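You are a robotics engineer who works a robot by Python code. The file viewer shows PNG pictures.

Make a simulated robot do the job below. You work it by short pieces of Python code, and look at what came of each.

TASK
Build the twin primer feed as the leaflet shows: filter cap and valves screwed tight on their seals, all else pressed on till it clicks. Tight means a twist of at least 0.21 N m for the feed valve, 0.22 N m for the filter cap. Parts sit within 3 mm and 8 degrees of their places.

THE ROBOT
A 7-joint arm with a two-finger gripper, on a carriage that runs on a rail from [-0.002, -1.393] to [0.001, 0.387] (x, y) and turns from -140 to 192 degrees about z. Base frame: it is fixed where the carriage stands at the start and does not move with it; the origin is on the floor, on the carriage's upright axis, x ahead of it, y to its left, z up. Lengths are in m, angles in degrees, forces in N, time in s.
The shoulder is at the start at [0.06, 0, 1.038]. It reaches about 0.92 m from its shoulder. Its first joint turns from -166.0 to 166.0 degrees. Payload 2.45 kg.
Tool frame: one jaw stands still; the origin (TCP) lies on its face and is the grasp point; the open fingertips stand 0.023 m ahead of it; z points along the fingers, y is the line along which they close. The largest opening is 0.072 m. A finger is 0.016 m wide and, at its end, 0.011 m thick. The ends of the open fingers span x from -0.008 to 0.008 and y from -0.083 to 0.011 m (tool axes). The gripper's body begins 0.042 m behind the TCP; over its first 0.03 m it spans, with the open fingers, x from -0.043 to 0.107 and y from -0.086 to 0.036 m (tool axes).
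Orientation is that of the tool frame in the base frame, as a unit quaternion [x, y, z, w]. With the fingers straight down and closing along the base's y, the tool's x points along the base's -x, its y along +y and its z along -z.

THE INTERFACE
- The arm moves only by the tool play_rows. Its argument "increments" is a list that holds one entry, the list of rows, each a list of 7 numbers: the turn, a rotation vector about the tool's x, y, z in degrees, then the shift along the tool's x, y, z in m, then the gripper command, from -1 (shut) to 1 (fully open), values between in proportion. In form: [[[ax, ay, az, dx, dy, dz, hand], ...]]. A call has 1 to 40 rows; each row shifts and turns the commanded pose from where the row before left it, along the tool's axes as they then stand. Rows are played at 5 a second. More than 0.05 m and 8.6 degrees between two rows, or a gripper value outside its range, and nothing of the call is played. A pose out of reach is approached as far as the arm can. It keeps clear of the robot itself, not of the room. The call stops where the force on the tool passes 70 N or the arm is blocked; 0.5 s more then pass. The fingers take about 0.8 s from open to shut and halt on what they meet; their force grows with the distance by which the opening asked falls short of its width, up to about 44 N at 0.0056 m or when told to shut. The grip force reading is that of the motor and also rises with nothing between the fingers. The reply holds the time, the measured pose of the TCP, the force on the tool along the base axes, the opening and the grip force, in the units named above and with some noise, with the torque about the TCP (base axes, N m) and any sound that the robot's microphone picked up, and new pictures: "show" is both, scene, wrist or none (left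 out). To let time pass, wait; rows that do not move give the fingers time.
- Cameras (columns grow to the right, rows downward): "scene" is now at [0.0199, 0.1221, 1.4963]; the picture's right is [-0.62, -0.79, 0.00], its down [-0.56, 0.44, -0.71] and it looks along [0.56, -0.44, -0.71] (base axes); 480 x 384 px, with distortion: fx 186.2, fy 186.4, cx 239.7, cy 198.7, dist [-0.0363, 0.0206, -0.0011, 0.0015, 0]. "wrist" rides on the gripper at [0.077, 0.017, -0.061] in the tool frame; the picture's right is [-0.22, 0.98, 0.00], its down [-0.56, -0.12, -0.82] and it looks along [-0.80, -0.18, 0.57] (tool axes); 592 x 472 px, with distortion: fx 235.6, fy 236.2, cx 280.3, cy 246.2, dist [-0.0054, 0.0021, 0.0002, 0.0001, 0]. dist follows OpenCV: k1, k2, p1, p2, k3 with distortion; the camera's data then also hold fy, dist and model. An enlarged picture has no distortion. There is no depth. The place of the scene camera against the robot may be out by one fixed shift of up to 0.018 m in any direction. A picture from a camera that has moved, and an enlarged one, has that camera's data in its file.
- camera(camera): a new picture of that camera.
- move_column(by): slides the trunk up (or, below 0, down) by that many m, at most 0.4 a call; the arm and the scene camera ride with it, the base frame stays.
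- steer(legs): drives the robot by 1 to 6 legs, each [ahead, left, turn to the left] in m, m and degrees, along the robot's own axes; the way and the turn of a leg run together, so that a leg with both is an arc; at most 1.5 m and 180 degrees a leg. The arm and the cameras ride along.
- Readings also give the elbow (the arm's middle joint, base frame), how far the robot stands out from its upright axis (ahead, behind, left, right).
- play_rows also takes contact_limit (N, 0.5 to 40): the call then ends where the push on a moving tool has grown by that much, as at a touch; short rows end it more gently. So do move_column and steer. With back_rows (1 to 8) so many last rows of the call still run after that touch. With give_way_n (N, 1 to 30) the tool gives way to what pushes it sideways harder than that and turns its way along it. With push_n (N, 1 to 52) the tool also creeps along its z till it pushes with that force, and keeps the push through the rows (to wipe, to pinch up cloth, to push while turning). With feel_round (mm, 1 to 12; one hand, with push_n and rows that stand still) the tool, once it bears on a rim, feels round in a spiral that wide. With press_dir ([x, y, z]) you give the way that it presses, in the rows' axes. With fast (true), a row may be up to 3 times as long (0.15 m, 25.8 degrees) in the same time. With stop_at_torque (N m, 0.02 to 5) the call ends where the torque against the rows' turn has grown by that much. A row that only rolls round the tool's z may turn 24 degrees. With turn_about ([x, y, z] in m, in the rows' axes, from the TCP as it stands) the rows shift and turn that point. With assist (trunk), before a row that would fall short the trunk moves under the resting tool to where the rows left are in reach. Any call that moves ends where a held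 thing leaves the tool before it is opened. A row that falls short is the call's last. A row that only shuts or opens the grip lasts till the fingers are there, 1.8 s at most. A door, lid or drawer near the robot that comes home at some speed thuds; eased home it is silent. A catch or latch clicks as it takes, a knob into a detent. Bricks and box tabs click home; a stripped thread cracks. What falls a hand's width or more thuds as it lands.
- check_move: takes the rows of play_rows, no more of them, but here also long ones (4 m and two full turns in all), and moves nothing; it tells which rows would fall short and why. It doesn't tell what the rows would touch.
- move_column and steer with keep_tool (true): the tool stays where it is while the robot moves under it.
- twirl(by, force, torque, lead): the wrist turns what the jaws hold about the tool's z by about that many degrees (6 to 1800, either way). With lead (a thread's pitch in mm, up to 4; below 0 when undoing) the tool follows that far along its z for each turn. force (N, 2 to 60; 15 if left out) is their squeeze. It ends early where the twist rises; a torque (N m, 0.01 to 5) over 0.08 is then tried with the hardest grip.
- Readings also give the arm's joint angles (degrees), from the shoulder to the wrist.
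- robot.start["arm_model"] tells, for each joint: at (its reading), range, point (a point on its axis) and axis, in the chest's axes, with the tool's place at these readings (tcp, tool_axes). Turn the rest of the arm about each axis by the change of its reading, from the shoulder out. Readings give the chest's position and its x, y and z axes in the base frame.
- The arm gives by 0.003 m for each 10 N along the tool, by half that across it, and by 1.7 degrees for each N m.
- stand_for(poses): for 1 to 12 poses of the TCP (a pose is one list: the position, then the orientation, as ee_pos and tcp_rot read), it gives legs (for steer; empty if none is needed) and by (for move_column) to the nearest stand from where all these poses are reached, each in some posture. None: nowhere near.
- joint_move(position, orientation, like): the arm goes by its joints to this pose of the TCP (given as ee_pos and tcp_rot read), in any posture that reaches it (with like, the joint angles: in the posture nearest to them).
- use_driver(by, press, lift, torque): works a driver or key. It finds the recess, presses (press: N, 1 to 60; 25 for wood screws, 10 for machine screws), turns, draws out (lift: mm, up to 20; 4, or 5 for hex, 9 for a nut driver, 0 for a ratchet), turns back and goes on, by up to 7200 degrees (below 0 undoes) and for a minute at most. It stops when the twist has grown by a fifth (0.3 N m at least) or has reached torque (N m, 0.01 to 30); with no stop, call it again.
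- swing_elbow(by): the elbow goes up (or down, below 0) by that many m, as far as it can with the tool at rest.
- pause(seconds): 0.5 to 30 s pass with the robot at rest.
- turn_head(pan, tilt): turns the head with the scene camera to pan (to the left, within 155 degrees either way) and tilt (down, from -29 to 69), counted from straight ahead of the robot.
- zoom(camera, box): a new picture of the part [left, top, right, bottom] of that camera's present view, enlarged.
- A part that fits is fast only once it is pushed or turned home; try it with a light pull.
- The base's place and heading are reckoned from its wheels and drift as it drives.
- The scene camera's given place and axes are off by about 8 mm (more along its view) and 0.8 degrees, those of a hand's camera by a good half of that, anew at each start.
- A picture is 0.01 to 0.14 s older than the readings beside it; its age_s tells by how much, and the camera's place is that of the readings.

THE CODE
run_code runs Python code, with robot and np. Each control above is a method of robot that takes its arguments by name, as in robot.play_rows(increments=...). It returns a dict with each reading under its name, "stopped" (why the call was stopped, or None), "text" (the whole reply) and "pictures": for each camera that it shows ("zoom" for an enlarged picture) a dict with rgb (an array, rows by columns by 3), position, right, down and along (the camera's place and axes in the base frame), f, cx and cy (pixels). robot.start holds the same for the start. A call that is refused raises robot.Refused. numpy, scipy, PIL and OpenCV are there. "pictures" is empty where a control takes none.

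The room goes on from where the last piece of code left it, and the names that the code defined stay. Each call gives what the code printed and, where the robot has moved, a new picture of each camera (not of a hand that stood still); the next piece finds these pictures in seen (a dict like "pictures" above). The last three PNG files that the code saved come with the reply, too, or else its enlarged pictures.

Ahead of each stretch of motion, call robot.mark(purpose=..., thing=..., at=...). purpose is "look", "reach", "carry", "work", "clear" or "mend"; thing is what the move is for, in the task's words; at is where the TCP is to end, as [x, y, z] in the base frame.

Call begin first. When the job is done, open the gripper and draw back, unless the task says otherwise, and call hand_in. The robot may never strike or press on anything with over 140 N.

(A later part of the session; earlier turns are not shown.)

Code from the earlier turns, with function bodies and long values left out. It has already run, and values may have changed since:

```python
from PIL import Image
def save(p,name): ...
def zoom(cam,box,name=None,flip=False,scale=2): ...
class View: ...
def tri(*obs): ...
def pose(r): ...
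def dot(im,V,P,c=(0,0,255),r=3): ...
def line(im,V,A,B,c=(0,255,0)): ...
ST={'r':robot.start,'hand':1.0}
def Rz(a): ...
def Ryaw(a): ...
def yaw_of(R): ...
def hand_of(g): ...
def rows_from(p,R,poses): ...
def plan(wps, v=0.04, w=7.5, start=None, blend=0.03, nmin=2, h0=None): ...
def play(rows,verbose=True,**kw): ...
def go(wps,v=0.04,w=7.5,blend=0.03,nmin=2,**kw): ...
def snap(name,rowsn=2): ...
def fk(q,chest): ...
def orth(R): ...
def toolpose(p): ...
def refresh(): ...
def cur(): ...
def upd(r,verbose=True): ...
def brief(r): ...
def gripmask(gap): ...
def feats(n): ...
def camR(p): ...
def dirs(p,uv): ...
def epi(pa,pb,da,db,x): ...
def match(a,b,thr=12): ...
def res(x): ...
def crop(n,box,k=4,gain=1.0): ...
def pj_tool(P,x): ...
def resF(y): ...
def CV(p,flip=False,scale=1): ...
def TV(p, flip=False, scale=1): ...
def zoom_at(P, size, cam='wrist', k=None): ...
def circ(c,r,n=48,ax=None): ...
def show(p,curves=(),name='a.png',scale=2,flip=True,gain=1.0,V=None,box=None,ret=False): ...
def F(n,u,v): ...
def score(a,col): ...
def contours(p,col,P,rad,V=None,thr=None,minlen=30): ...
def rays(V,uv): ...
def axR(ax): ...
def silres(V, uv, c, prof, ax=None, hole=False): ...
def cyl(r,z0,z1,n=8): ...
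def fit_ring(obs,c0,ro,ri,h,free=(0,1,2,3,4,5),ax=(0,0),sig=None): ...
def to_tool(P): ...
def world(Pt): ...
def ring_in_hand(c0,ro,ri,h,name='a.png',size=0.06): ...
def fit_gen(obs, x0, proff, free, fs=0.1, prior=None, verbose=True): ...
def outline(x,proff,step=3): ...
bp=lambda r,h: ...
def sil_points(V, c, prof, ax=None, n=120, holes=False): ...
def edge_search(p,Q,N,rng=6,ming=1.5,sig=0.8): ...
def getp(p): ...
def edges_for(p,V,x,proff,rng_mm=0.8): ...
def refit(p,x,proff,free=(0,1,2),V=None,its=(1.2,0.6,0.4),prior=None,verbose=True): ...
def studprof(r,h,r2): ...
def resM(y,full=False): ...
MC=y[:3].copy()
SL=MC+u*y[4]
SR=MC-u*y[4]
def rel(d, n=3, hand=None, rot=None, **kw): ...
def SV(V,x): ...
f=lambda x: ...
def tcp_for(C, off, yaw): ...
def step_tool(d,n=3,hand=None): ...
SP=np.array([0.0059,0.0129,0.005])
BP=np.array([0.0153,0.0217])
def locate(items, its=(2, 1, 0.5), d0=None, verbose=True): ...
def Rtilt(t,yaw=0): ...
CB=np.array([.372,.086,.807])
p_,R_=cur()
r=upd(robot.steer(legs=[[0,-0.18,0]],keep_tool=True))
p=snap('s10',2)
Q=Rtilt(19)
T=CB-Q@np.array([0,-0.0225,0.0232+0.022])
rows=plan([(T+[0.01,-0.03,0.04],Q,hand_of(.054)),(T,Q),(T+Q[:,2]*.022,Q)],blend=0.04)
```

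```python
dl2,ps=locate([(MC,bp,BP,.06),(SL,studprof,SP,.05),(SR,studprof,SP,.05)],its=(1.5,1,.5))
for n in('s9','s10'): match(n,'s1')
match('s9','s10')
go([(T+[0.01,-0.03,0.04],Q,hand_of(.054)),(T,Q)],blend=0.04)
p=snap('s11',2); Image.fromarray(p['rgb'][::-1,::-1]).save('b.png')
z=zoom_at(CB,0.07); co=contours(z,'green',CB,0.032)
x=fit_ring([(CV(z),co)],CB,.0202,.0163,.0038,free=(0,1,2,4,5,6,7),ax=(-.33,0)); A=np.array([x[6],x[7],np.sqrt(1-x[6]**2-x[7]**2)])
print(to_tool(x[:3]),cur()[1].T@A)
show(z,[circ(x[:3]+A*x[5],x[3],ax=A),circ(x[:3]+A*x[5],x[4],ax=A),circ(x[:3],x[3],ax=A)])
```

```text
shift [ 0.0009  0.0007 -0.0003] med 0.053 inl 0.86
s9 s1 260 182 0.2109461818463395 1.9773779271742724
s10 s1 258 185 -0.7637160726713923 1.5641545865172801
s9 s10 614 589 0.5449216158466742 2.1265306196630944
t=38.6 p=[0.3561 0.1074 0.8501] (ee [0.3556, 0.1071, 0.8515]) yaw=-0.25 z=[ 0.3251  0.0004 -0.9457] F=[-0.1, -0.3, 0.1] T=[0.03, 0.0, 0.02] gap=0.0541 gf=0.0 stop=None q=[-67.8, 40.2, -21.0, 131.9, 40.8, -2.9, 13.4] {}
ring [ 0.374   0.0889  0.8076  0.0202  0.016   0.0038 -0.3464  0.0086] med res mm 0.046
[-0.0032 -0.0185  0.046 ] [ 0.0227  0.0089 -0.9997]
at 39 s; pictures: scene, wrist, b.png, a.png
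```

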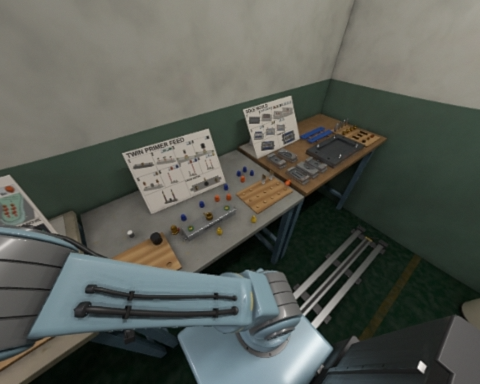

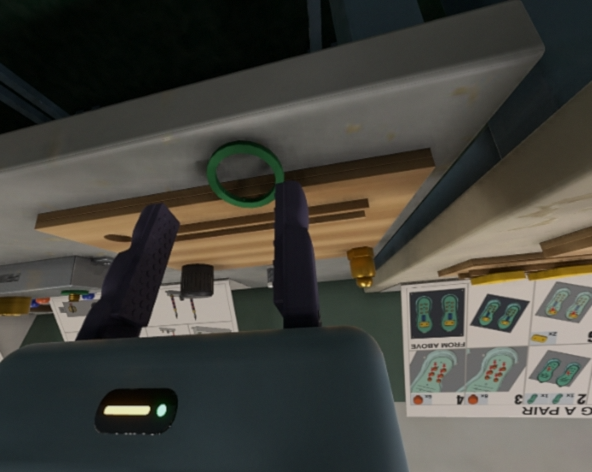

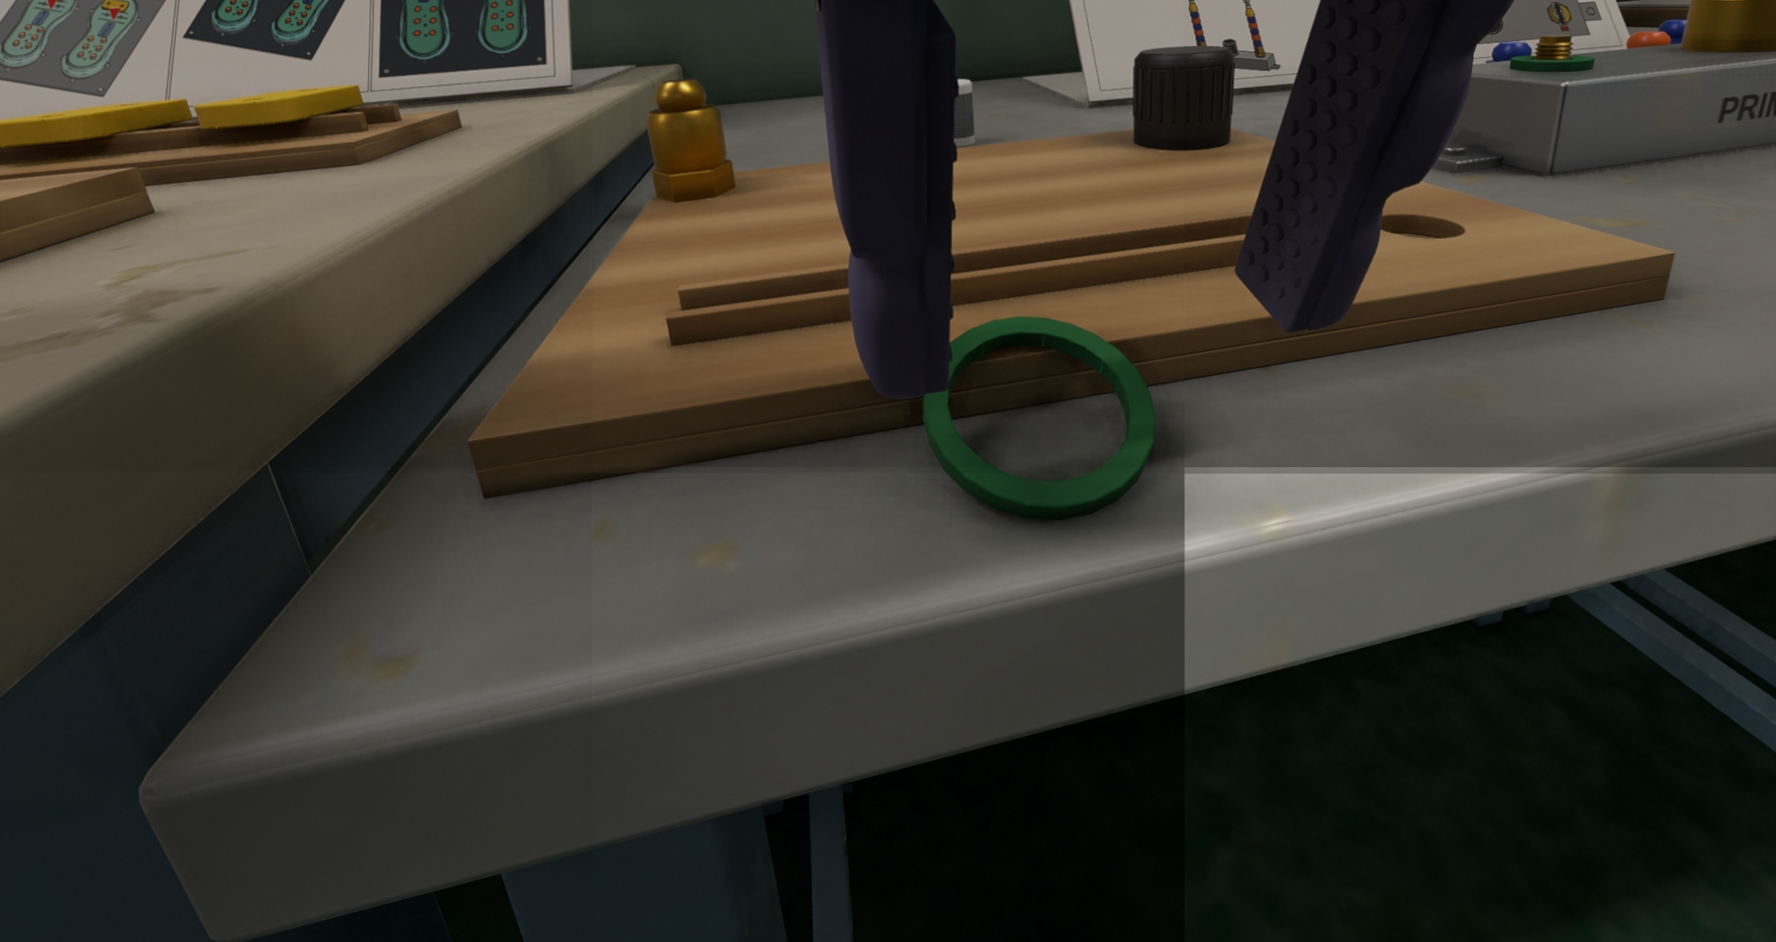

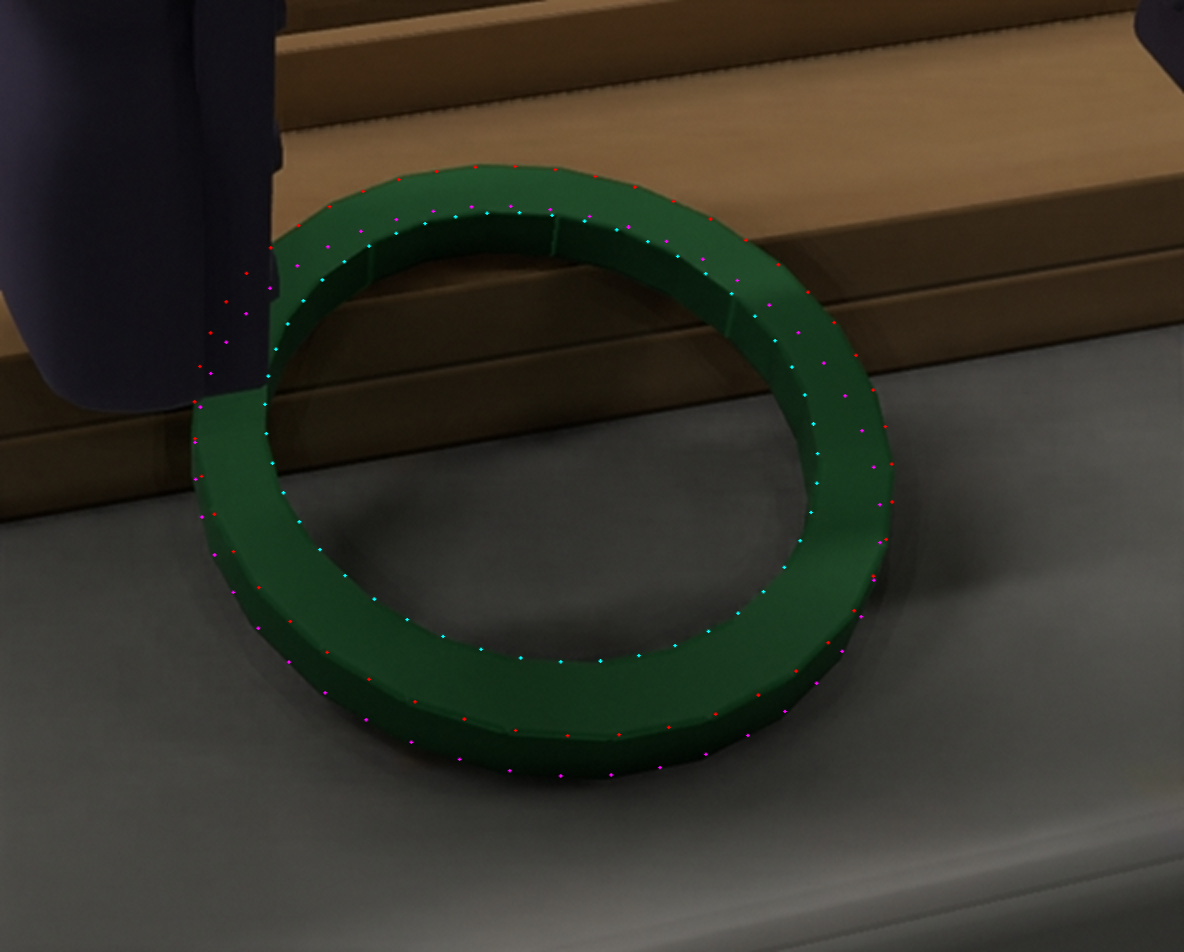

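```python
p_,R_=cur(); Q=Rtilt(20.2)
T=x[:3]-Q@np.array([0,-0.0228,0.0228])
poses=[(T-Q[:,2]*d,Q,hand_of(g)) for d,g in((0.017,.052),(0.009,.05),(0.004,.048),(0.0,.048))]
r=play(rows_from(p_,R_,poses),contact_limit=3)
z=zoom_at(CB,0.07); co=contours(z,'green',CB,0.032)
x=fit_ring([(CV(z),co)],CB,.0202,.016,.0038,free=(0,1,2,6,7),ax=(-.33,0)); A=np.array([x[6],x[7],np.sqrt(1-x[6]**2-x[7]**2)])
print(to_tool(x[:3]),cur()[1].T@A)
show(z,[circ(x[:3]+A*x[5],x[3],ax=A),circ(x[:3]+A*x[5],x[4],ax=A),circ(x[:3],x[3],ax=A)])
```

```text
t=40.4 p=[0.3667 0.1117 0.8283] (ee [0.3664, 0.1125, 0.8282]) yaw=0.43 z=[ 0.3421  0.0003 -0.9397] F=[0.4, 0.1, 0.4] T=[0.02, 0.04, 0.02] gap=0.0479 gf=0.1 stop=None q=[-65.0, 43.6, -17.9, 130.0, 41.0, -6.6, 14.7] {}
ring [ 0.3743  0.0881  0.807   0.0202  0.016   0.0038 -0.3498  0.0083] med res mm 0.052
[ 0.0003 -0.0236  0.0227] [ 0.0082  0.0086 -0.9999]
at 40 s; pictures: scene, wrist, a.png
```

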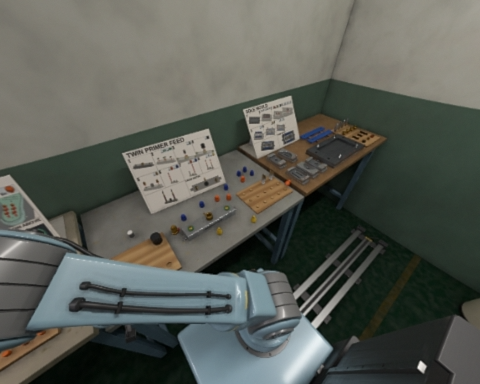

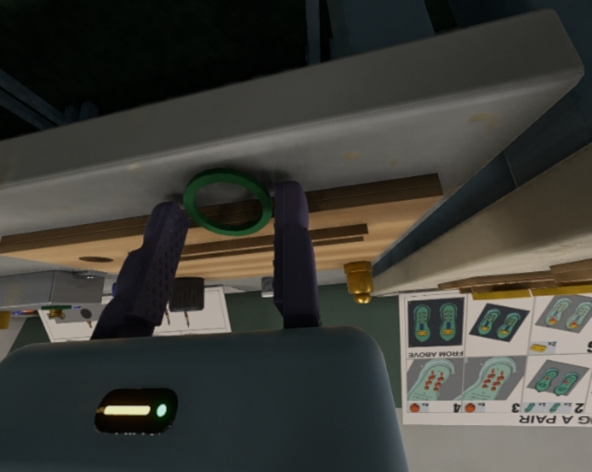

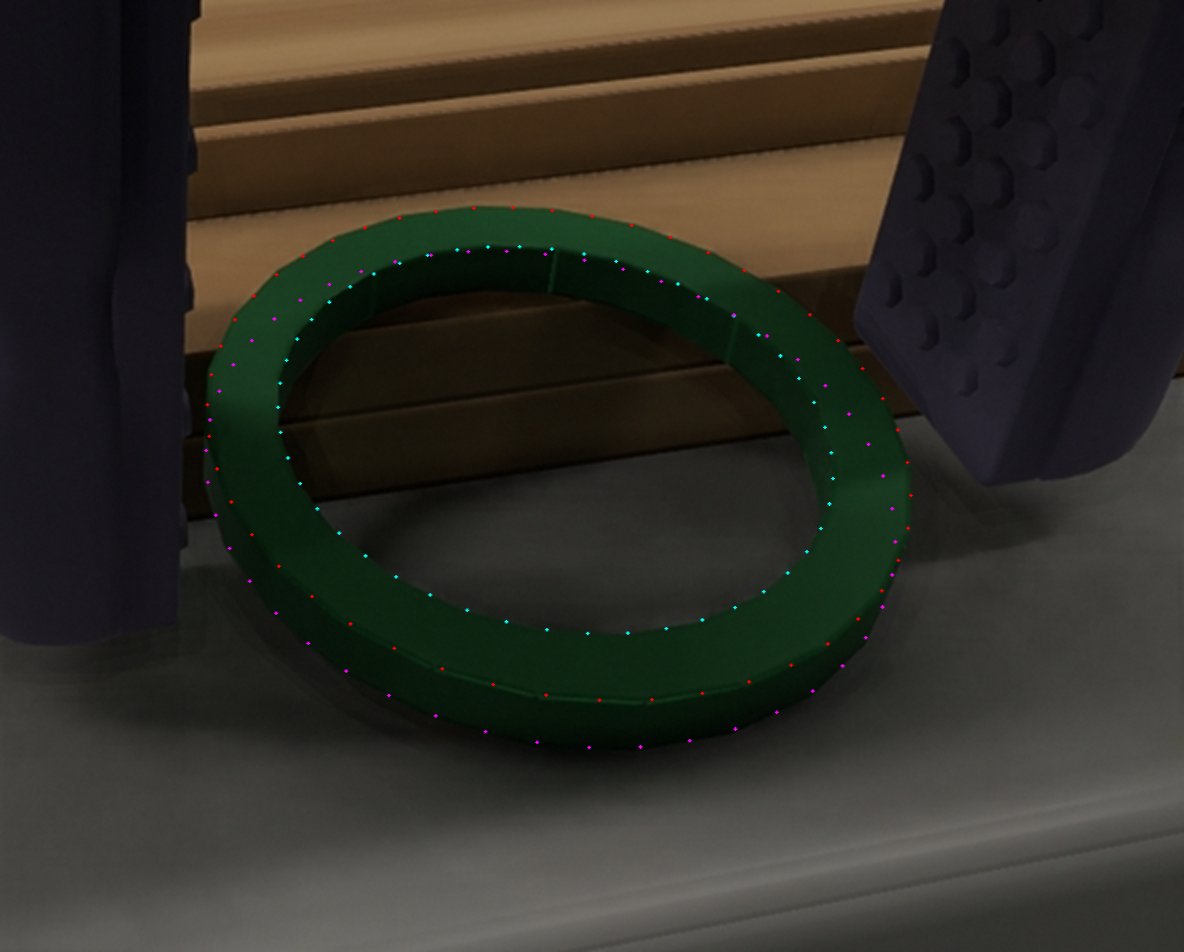

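```python
h=hand_of(0.0358)
r=play([[0,0,0,0,-0.0018,0.0002,hand_of(.044)],[0,0,0,0,-0.0017,0.0002,hand_of(.040)],[0,0,0,0,0,0,h],[0,0,0,0,0,0,h],[0,0,0,0,0,0,h]])
xh=ring_in_hand([0,-0.02,0.019],.0202,.016,.0038,size=.07)
if r['grasp_force']>10 and abs(xh[0])<.003 and abs(xh[6])<.08:
    held=xh[:3]+[0,0,.0038]
    T=tcp_for(MC+[0,0,0.0217+0.02],held,0)
    robot.mark(purpose='carry',thing='large seal to the boss',at=list(tcp_for(MC,held,0)))
    p_,R_=cur()
    go([(p_+[0,-0.005,0.07],Rtilt(16)),(T+[-0.01,0.03,0.02],Ryaw(0)),(T,Ryaw(0))],blend=0.04)
    p=snap('s12',2); Image.fromarray(p['rgb'][::-1,::-1]).save('b.png')
    xh=ring_in_hand([0,-0.02,0.019],.0202,.016,.0038,size=.07)
```

```text
t=41.9 p=[0.3666 0.1083 0.8292] (ee [0.3656, 0.1076, 0.8285]) yaw=0.44 z=[ 0.3432  0.0013 -0.9393] F=[-0.6, 0.6, -0.8] T=[-0.01, -0.01, -0.01] gap=0.0393 gf=24.7 stop=None q=[-64.1, 43.3, -17.3, 130.6, 40.7, -7.4, 14.9] {'mean force': [-0.26, -0.19, 0.22]}
ring [-0.0001 -0.02    0.019   0.0202  0.016   0.0038 -0.0214 -0.0073] med res mm 0.058
t=45.2 p=[ 0.502  -0.2541  0.8996] (ee [0.5009, -0.2543, 0.8999]) yaw=-0.41 z=[ 0.0038 -0.0015 -1.    ] F=[0.4, 0.3, 0.5] T=[-0.03, -0.01, 0.02] gap=0.0393 gf=25.0 stop=None q=[-7.0, 36.4, -21.1, 117.8, 16.3, 34.6, -41.0] {}
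ring [ 0.0003 -0.0197  0.0185  0.0202  0.016   0.0038 -0.017  -0.0082] med res mm 0.093
at 45 s; pictures: scene, wrist, b.png, a.png
```

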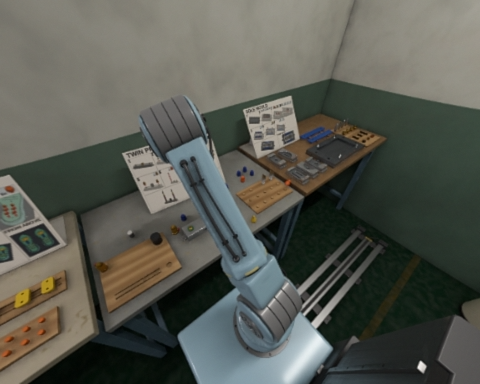

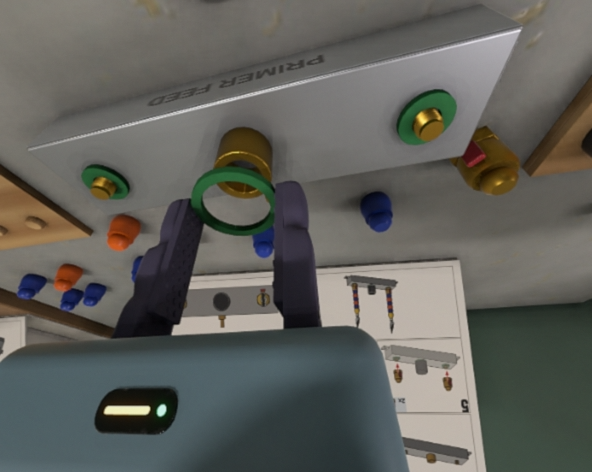

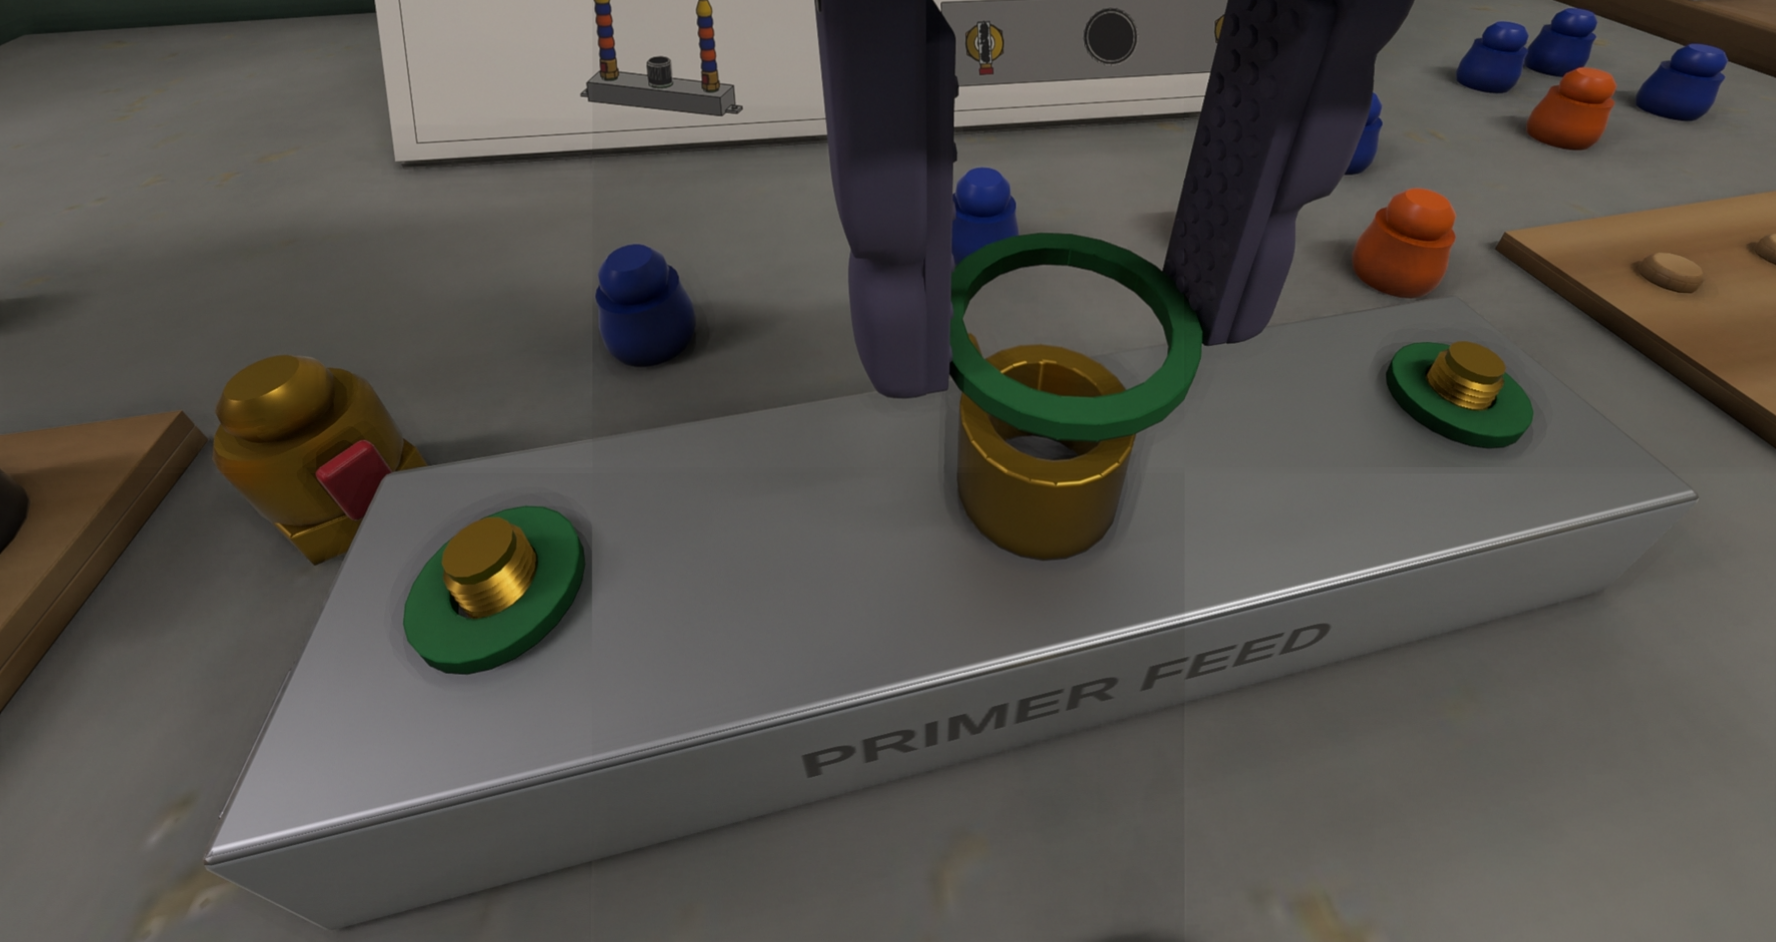

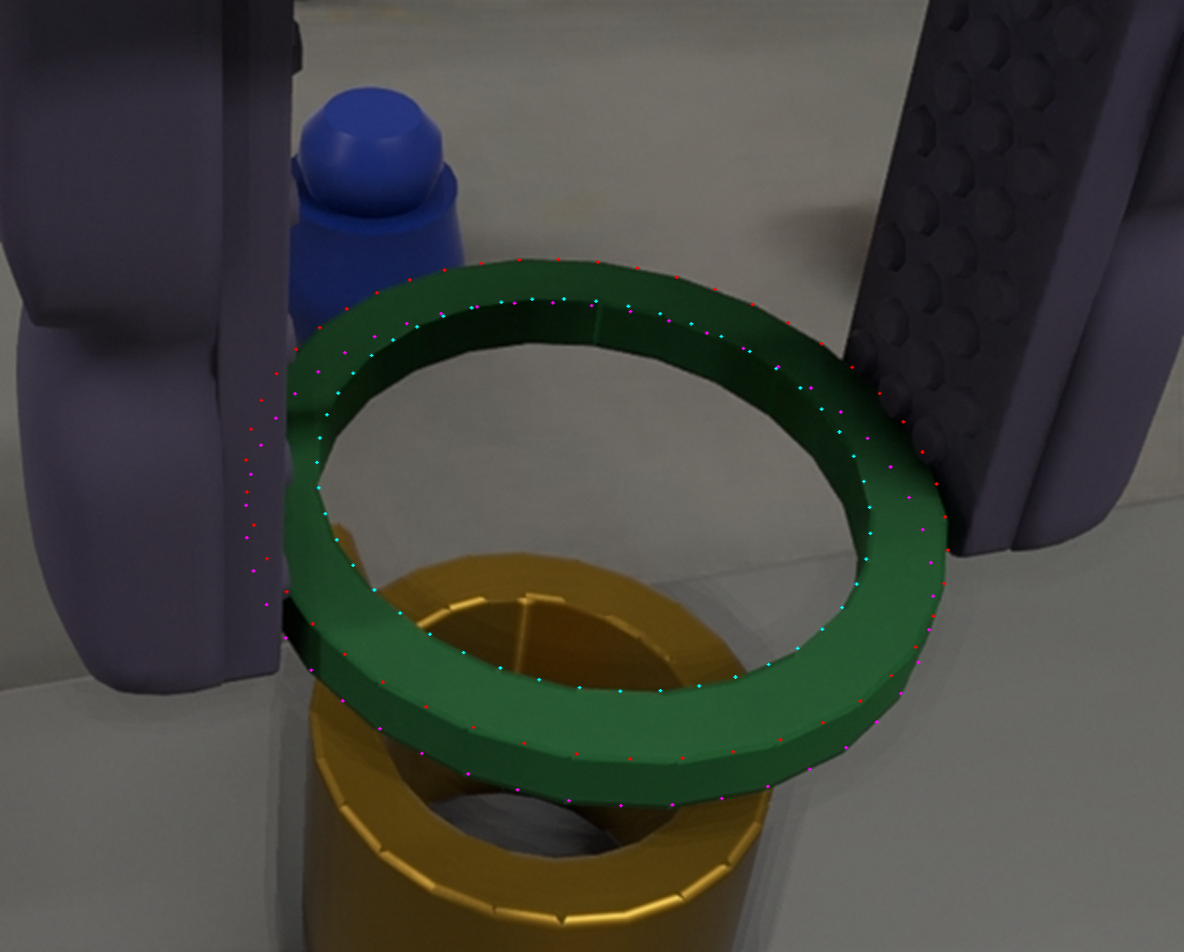

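```python
held=np.array([0.0,-0.0199,0.0226])
dl,ps=locate([(MC,bp,BP,.06),(SL,studprof,SP,.05),(SR,studprof,SP,.05)],its=(1.5,1,.5))
dl1,ps=locate([(MC,bp,BP,.06)],d0=dl,its=(1,.5))
d=MC+(dl+dl1)/2+[0,0,0.0217+0.003]-world(held); print(d)
rel(d,3,rot=Ryaw(0))
dl,ps=locate([(MC,bp,BP,.06),(SL,studprof,SP,.05),(SR,studprof,SP,.05)],its=(1.5,1,.5)); 
dl1,ps=locate([(MC,bp,BP,.06)],d0=dl,its=(1,.5))
print('ring rel boss',world(held)-MC-dl,world(held)-MC-dl1)
z=zoom_at(world(held),0.07); show(z,outline(np.r_[MC+dl,0,0,BP],bp,20)+[circ(world(held),.016)])
```

```text
shift [-0.      0.0006 -0.0005] med 0.089 inl 0.75
shift [-0.0006  0.001   0.0004] med 0.04 inl 0.94
[ 0.0013  0.0001 -0.0172]
t=46.2 p=[ 0.5034 -0.2556  0.8824] (ee [0.504, -0.2544, 0.8827]) yaw=0.20 z=[-0.0039  0.0018 -1.    ] F=[-0.7, 0.2, 0.0] T=[0.01, -0.01, 0.01] gap=0.0393 gf=24.8 stop=None q=[-5.5, 38.5, -19.4, 117.5, 17.8, 32.7, -41.9] {}
shift [ 0.0002 -0.0009 -0.0003] med 0.087 inl 0.75
shift [-0.0005 -0.0004  0.0006] med 0.028 inl 0.89
ring rel boss [-0.0004  0.0001  0.0249] [ 0.0003 -0.0004  0.024 ]
at 46 s; pictures: scene, wrist, a.png
```

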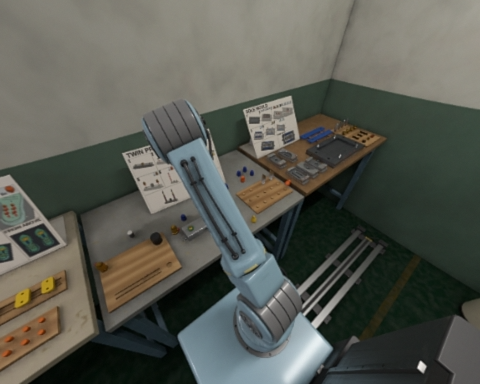

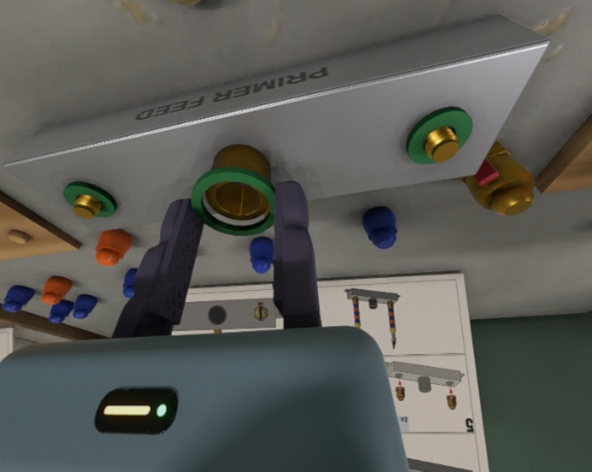

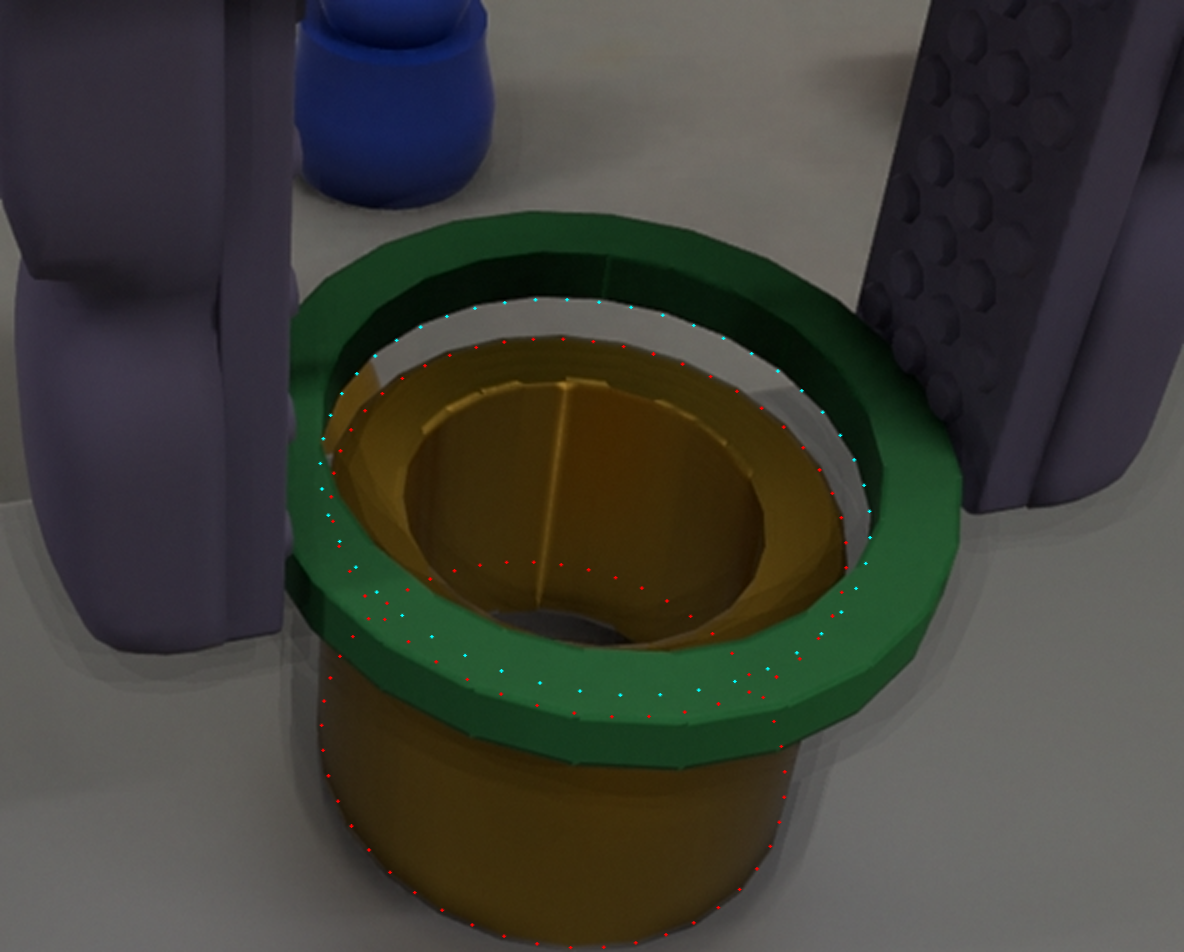

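```python
p_,R_=cur()
zs=[-0.002,-0.005,-0.010,-0.016,-0.021,-0.023,-0.024,-0.025]
rows=rows_from(p_,R_,[(p_+[0,0.0001,z],R_,ST['hand']) for z in zs])
r=play(rows,contact_limit=4)
dl,ps=locate([(MC,bp,BP,.06),(SL,studprof,SP,.05),(SR,studprof,SP,.05)],its=(1.5,1,.5)); print('ring rel boss',world(held)-MC-dl)
z=zoom_at(world(held),0.07); show(z,outline(np.r_[MC+dl,0,0,BP],bp,20)+[circ(world(held),.0202)])
```

```text
t=48.6 p=[ 0.5037 -0.254   0.8587] (ee [0.5034, -0.2534, 0.8595]) yaw=0.12 z=[-0.0028 -0.0007 -1.    ] F=[-0.8, -0.3, 0.5] T=[-0.03, 0.05, -0.03] gap=0.0393 gf=24.9 stop=stopped in row 8: the force on the tool changed by as much as was asked; the commanded pose now lies on the row's line, as far along as the tool got q=[-4.2, 41.2, -17.4, 117.7, 20.1, 29.1, -42.0] {'stopped in row 8': "the force on the tool changed by as much as was asked; the commanded pose now lies on the row's line, as far along as the tool got"}
shift [ 0.0005  0.0004 -0.0005] med 0.05 inl 0.82
ring rel boss [-0.0004  0.0004  0.0014]
at 49 s; pictures: scene, wrist, a.png
```

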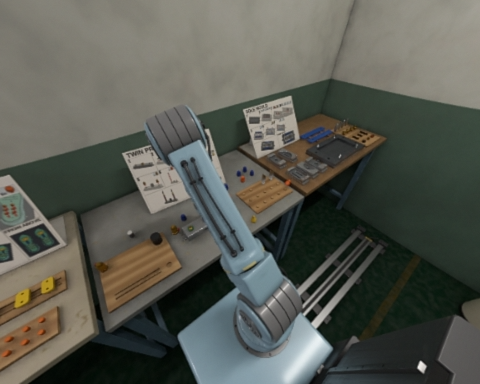

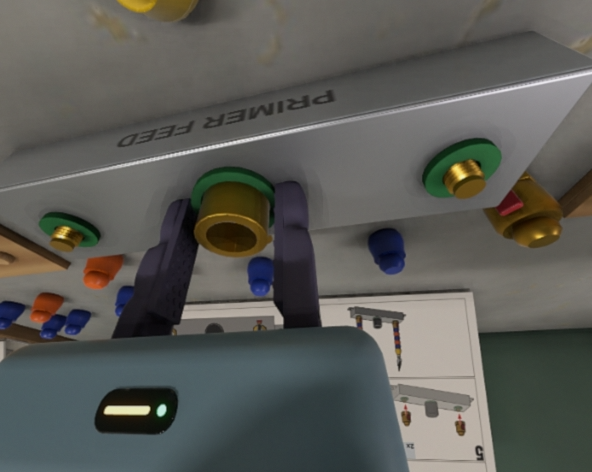

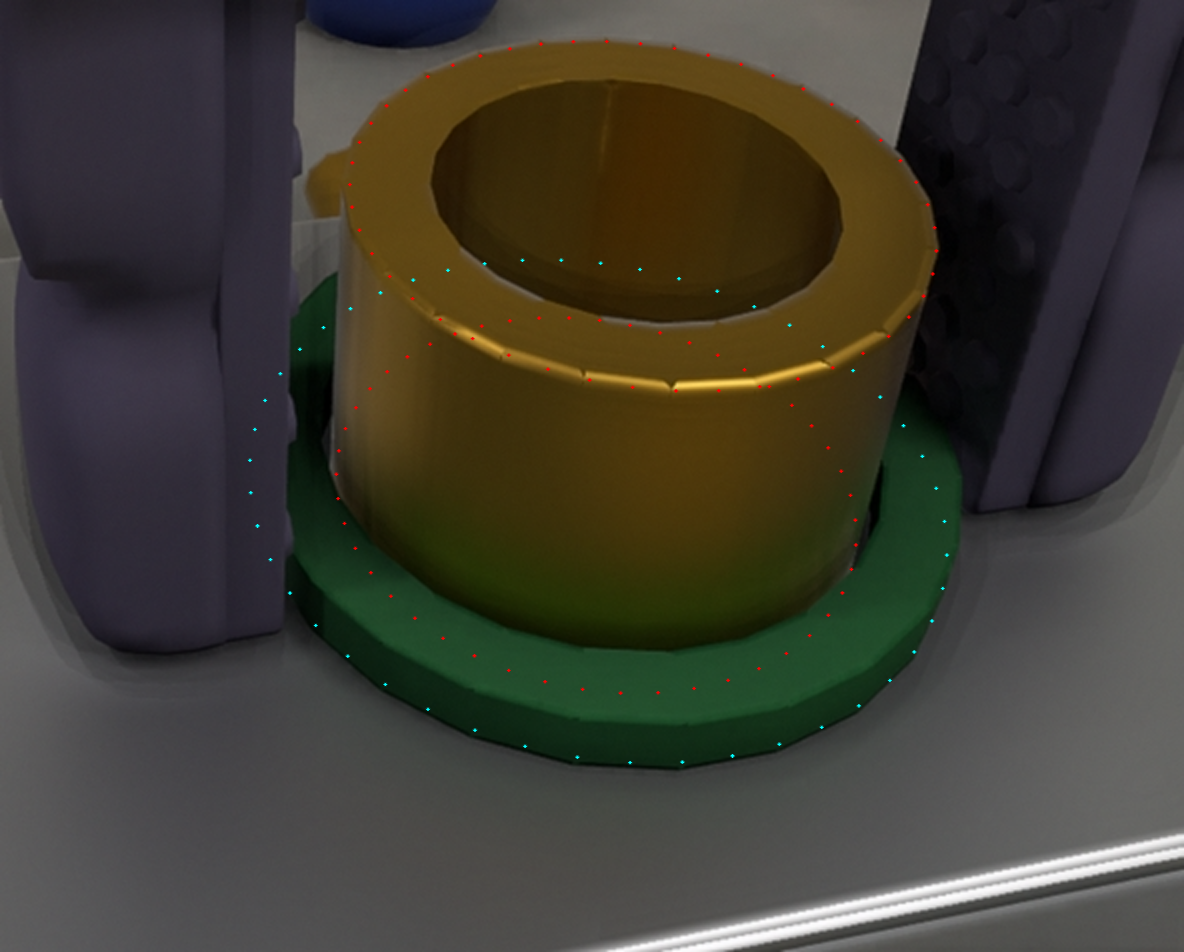

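```python
def filtprof(r,h): return np.r_[[[r-.0012,0],[r-.0003,.0005]],cyl(r,.0013,h-.0013,12),[[r-.0003,h-.0005],[r-.0012,h]]]
xf=np.array([.651,.039,.80,0,0,.0102,.032])
for n in('s2','s3','s4'):
    V=CV(n); q=V.proj(xf[:3]+[0,0,.016])[0]
Vs_=[CV(n) for n in('s2','s3','s4','s5')]
for rg in(2.5,1.2,.6,.5):
    ob=[(CV(n),edges_for(n,CV(n),xf,filtprof,rg)) for n in('s2','s3','s4','s5')]
    xf=fit_gen(ob,xf,filtprof,(0,1,2,5,6))
for o in ob: fit_gen([o],xf,filtprof,(0,1,2))
q=CV('s3').proj(xf[:3]+[0,0,.016])[0]
show('s3',outline(xf,filtprof,20),box=(q[0]-150,q[1]-160,q[0]+150,q[1]+160),scale=3)
c=MC+dl+[0,0,.0217]; V=CV(z,True,2)
for u in((432,180),(842,225),(610,80),(670,322)): print(np.linalg.norm(V.atz(*u,c[2])-c))
```

```text
fit [0.6492 0.0379 0.8034 0.     0.     0.01   0.0312] med res mm 0.37 inl 0.35
fit [0.6491 0.0378 0.8041 0.     0.     0.01   0.0306] med res mm 0.135 inl 0.5
fit [0.649  0.0378 0.8042 0.     0.     0.01   0.0306] med res mm 0.101 inl 0.63
fit [0.649  0.0378 0.8042 0.     0.     0.01   0.0306] med res mm 0.097 inl 0.65
fit [0.649  0.0377 0.8043 0.     0.     0.01   0.0306] med res mm 0.049 inl 0.96
fit [0.6491 0.0379 0.8036 0.     0.     0.01   0.0306] med res mm 0.037 inl 0.96
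fit [0.649  0.0378 0.8047 0.     0.     0.01   0.0306] med res mm 0.056 inl 0.9
fit [0.6497 0.0375 0.8043 0.     0.     0.01   0.0306] med res mm 0.032 inl 0.8
0.010876123262350105
0.010610332444482156
0.011054400345143375
0.010399876369179635
at 49 s; pictures: a.png
```

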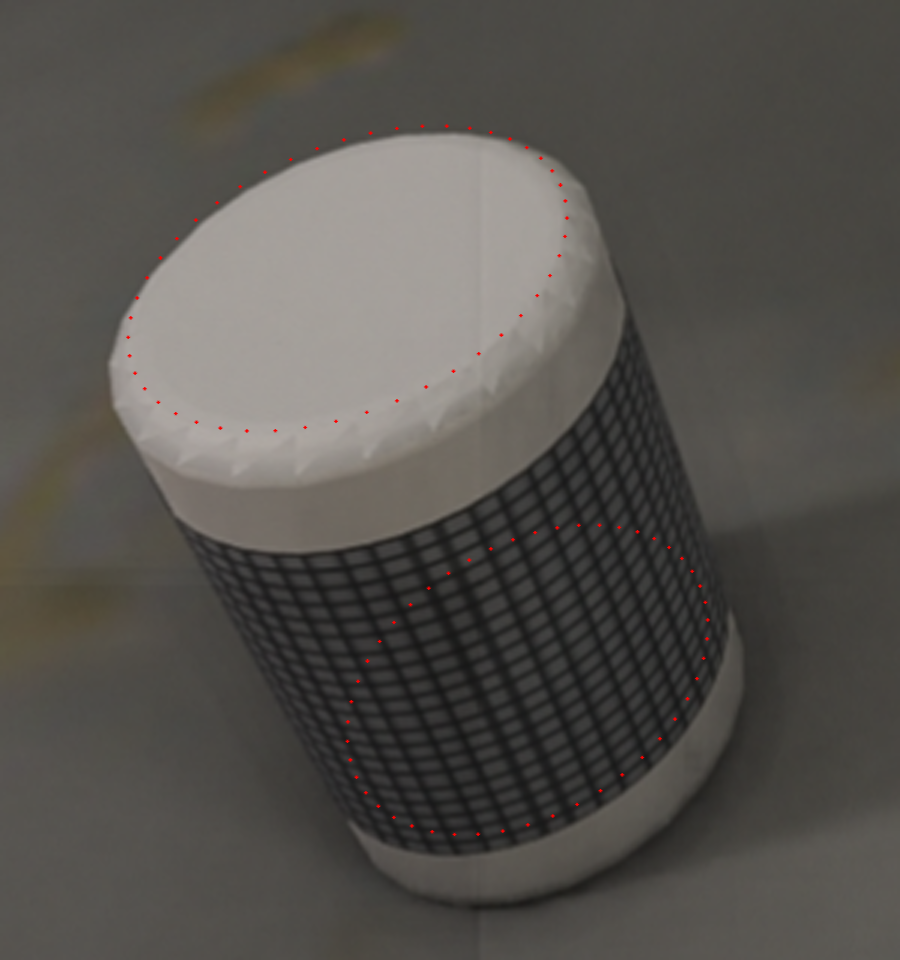

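```python
robot.mark(purpose='clear',thing='large seal on the boss',at=[0.503,-0.252,0.91])
r=play([[0,0,0,0,0.001,0,hand_of(0.044)],[0,0,0,0,0.001,0,hand_of(.048)]])
FL=np.array([.649,.0378,.8003])
T=tcp_for(FL+[0,0,0.034+0.012],[0,-0.0135,0.023],0)
robot.mark(purpose='reach',thing='filter',at=list(T-[0,0,.021]))
p_,R_=cur()
go([(p_+[0,0,0.055],Ryaw(0),hand_of(.048)),(T+[-0.01,-0.02,0.04],Ryaw(0),hand_of(.032)),(T,Ryaw(0))],blend=0.035)
z=zoom_at(FL+[0,0,.017],0.06)
def fprof(r,h): return np.r_[[[r-.0015,0],[r-.0004,.0005]],cyl(r,.0015,h-.0015,12),[[r-.0004,h-.0005],[r-.0015,h]]]
xf,e=refit(z,np.r_[FL,0,0,.010,.034],fprof,its=(1.5,.8,.5)); print(to_tool(xf[:3]))
xf2,e=refit(z,xf,fprof,free=(0,1,2,6),its=(.5,))
show(z,outline(xf,fprof,20))
```

```text
t=49.5 p=[ 0.5031 -0.2518  0.8583] (ee [0.5033, -0.2522, 0.8599]) yaw=0.19 z=[-0.0034 -0.0004 -1.    ] F=[-0.3, -0.6, 0.0] T=[0.01, 0.01, -0.01] gap=0.0479 gf=0.1 stop=None q=[-4.4, 41.2, -17.4, 117.7, 20.1, 29.1, -41.8] {}
t=52.6 p=[0.6495 0.0512 0.8684] (ee [0.6479, 0.0513, 0.8691]) yaw=-0.03 z=[ 0.0023  0.001  -1.    ] F=[-0.5, -0.2, -0.3] T=[0.03, 0.01, -0.01] gap=0.0318 gf=0.0 stop=None q=[-33.7, 58.6, -22.7, 73.5, 8.0, 61.4, -10.7] {}
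fit [0.6495 0.0386 0.8012 0.     0.     0.01   0.034 ] med res mm 0.117 inl 0.61
[ 0.0002 -0.0127  0.0671]
fit [0.6503 0.0383 0.7997 0.     0.     0.01   0.035 ] med res mm 0.053 inl 0.76
at 53 s; pictures: scene, wrist, a.png
```

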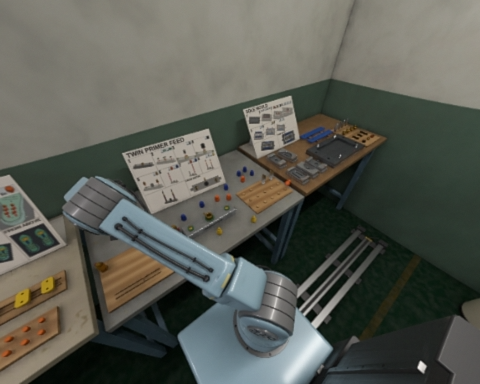

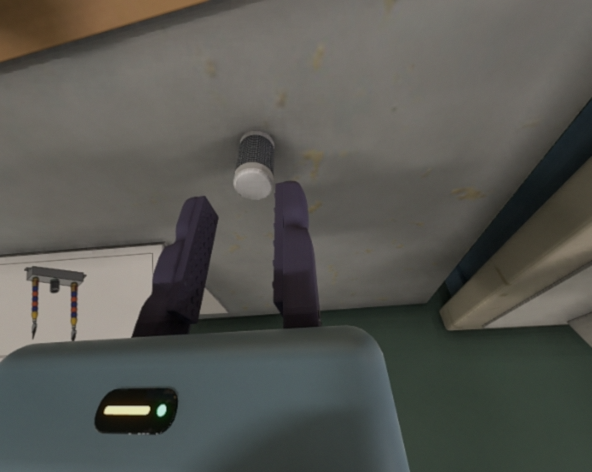

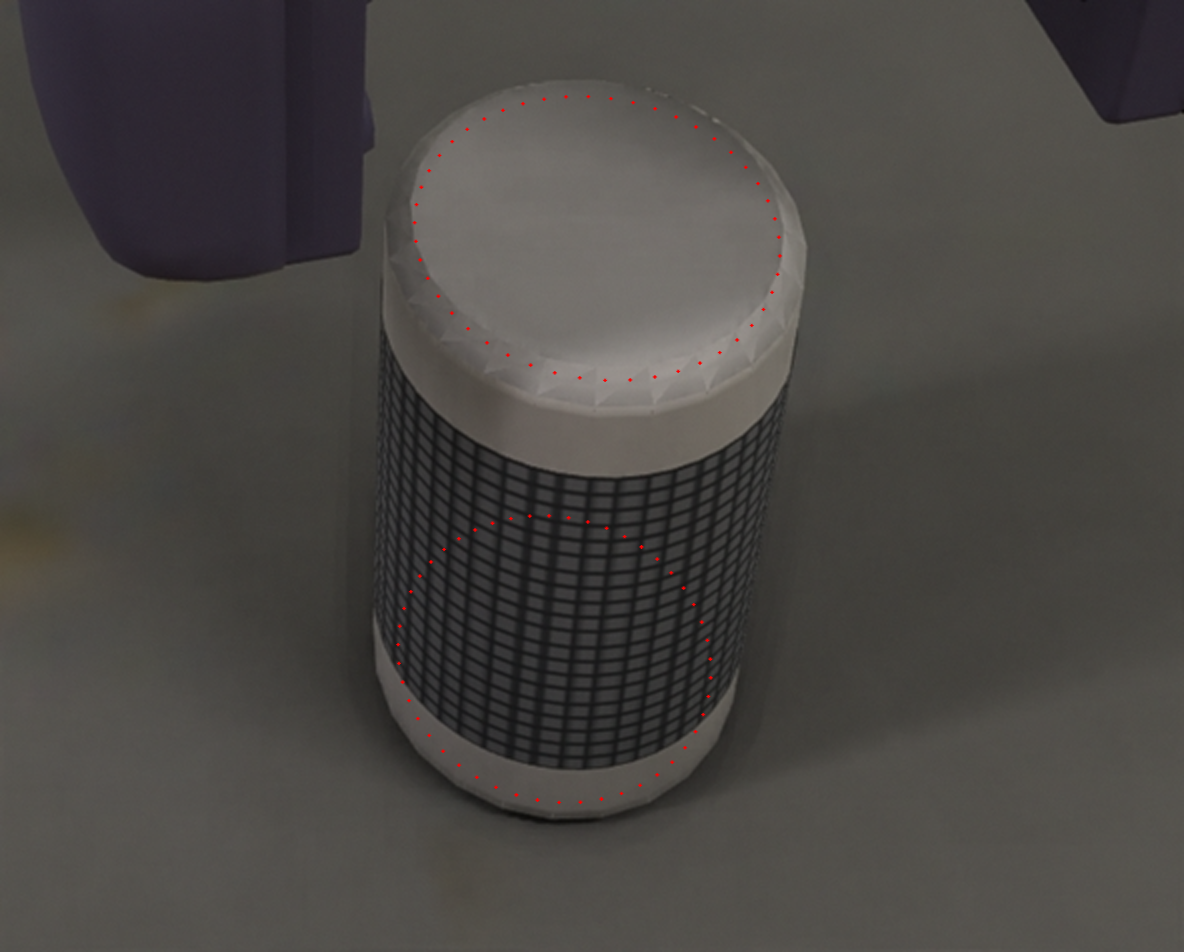

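```python
xf,e=refit(z,np.r_[xf2[:5],.010,.0362],fprof,free=(0,1,2,6),its=(.6,.4)); print(to_tool(xf[:3])); FS=xf[5:].copy()
c=to_tool(xf[:3]); d=c-[0,-0.012,0.013+FS[1]]; print(d)
r=play(step_tool(d,3,hand_of(.028)))
z=zoom_at(FL+[0,0,.017],0.06)
xf,e=refit(z,xf,fprof,its=(1.5,.8,.5)); print(to_tool(xf[:3]))
show(z,outline(xf,fprof,20))
```

```text
fit [0.6505 0.0382 0.7992 0.     0.     0.01   0.0356] med res mm 0.042 inl 0.94
[-0.0008 -0.0131  0.0692]
[-0.0008 -0.0011  0.0206]
t=53.4 p=[0.6504 0.0496 0.8497] (ee [0.6502, 0.0503, 0.8488]) yaw=-0.05 z=[ 0.0006 -0.0009 -1.    ] F=[0.4, 0.0, -1.4] T=[-0.03, 0.0, -0.02] gap=0.0278 gf=0.0 stop=None q=[-33.2, 60.5, -22.1, 73.2, 9.0, 59.5, -10.4] {}
fit [0.65   0.0376 0.8002 0.     0.     0.01   0.0356] med res mm 0.073 inl 0.75
[ 0.0004 -0.012   0.0495]
at 53 s; pictures: scene, wrist, a.png
```

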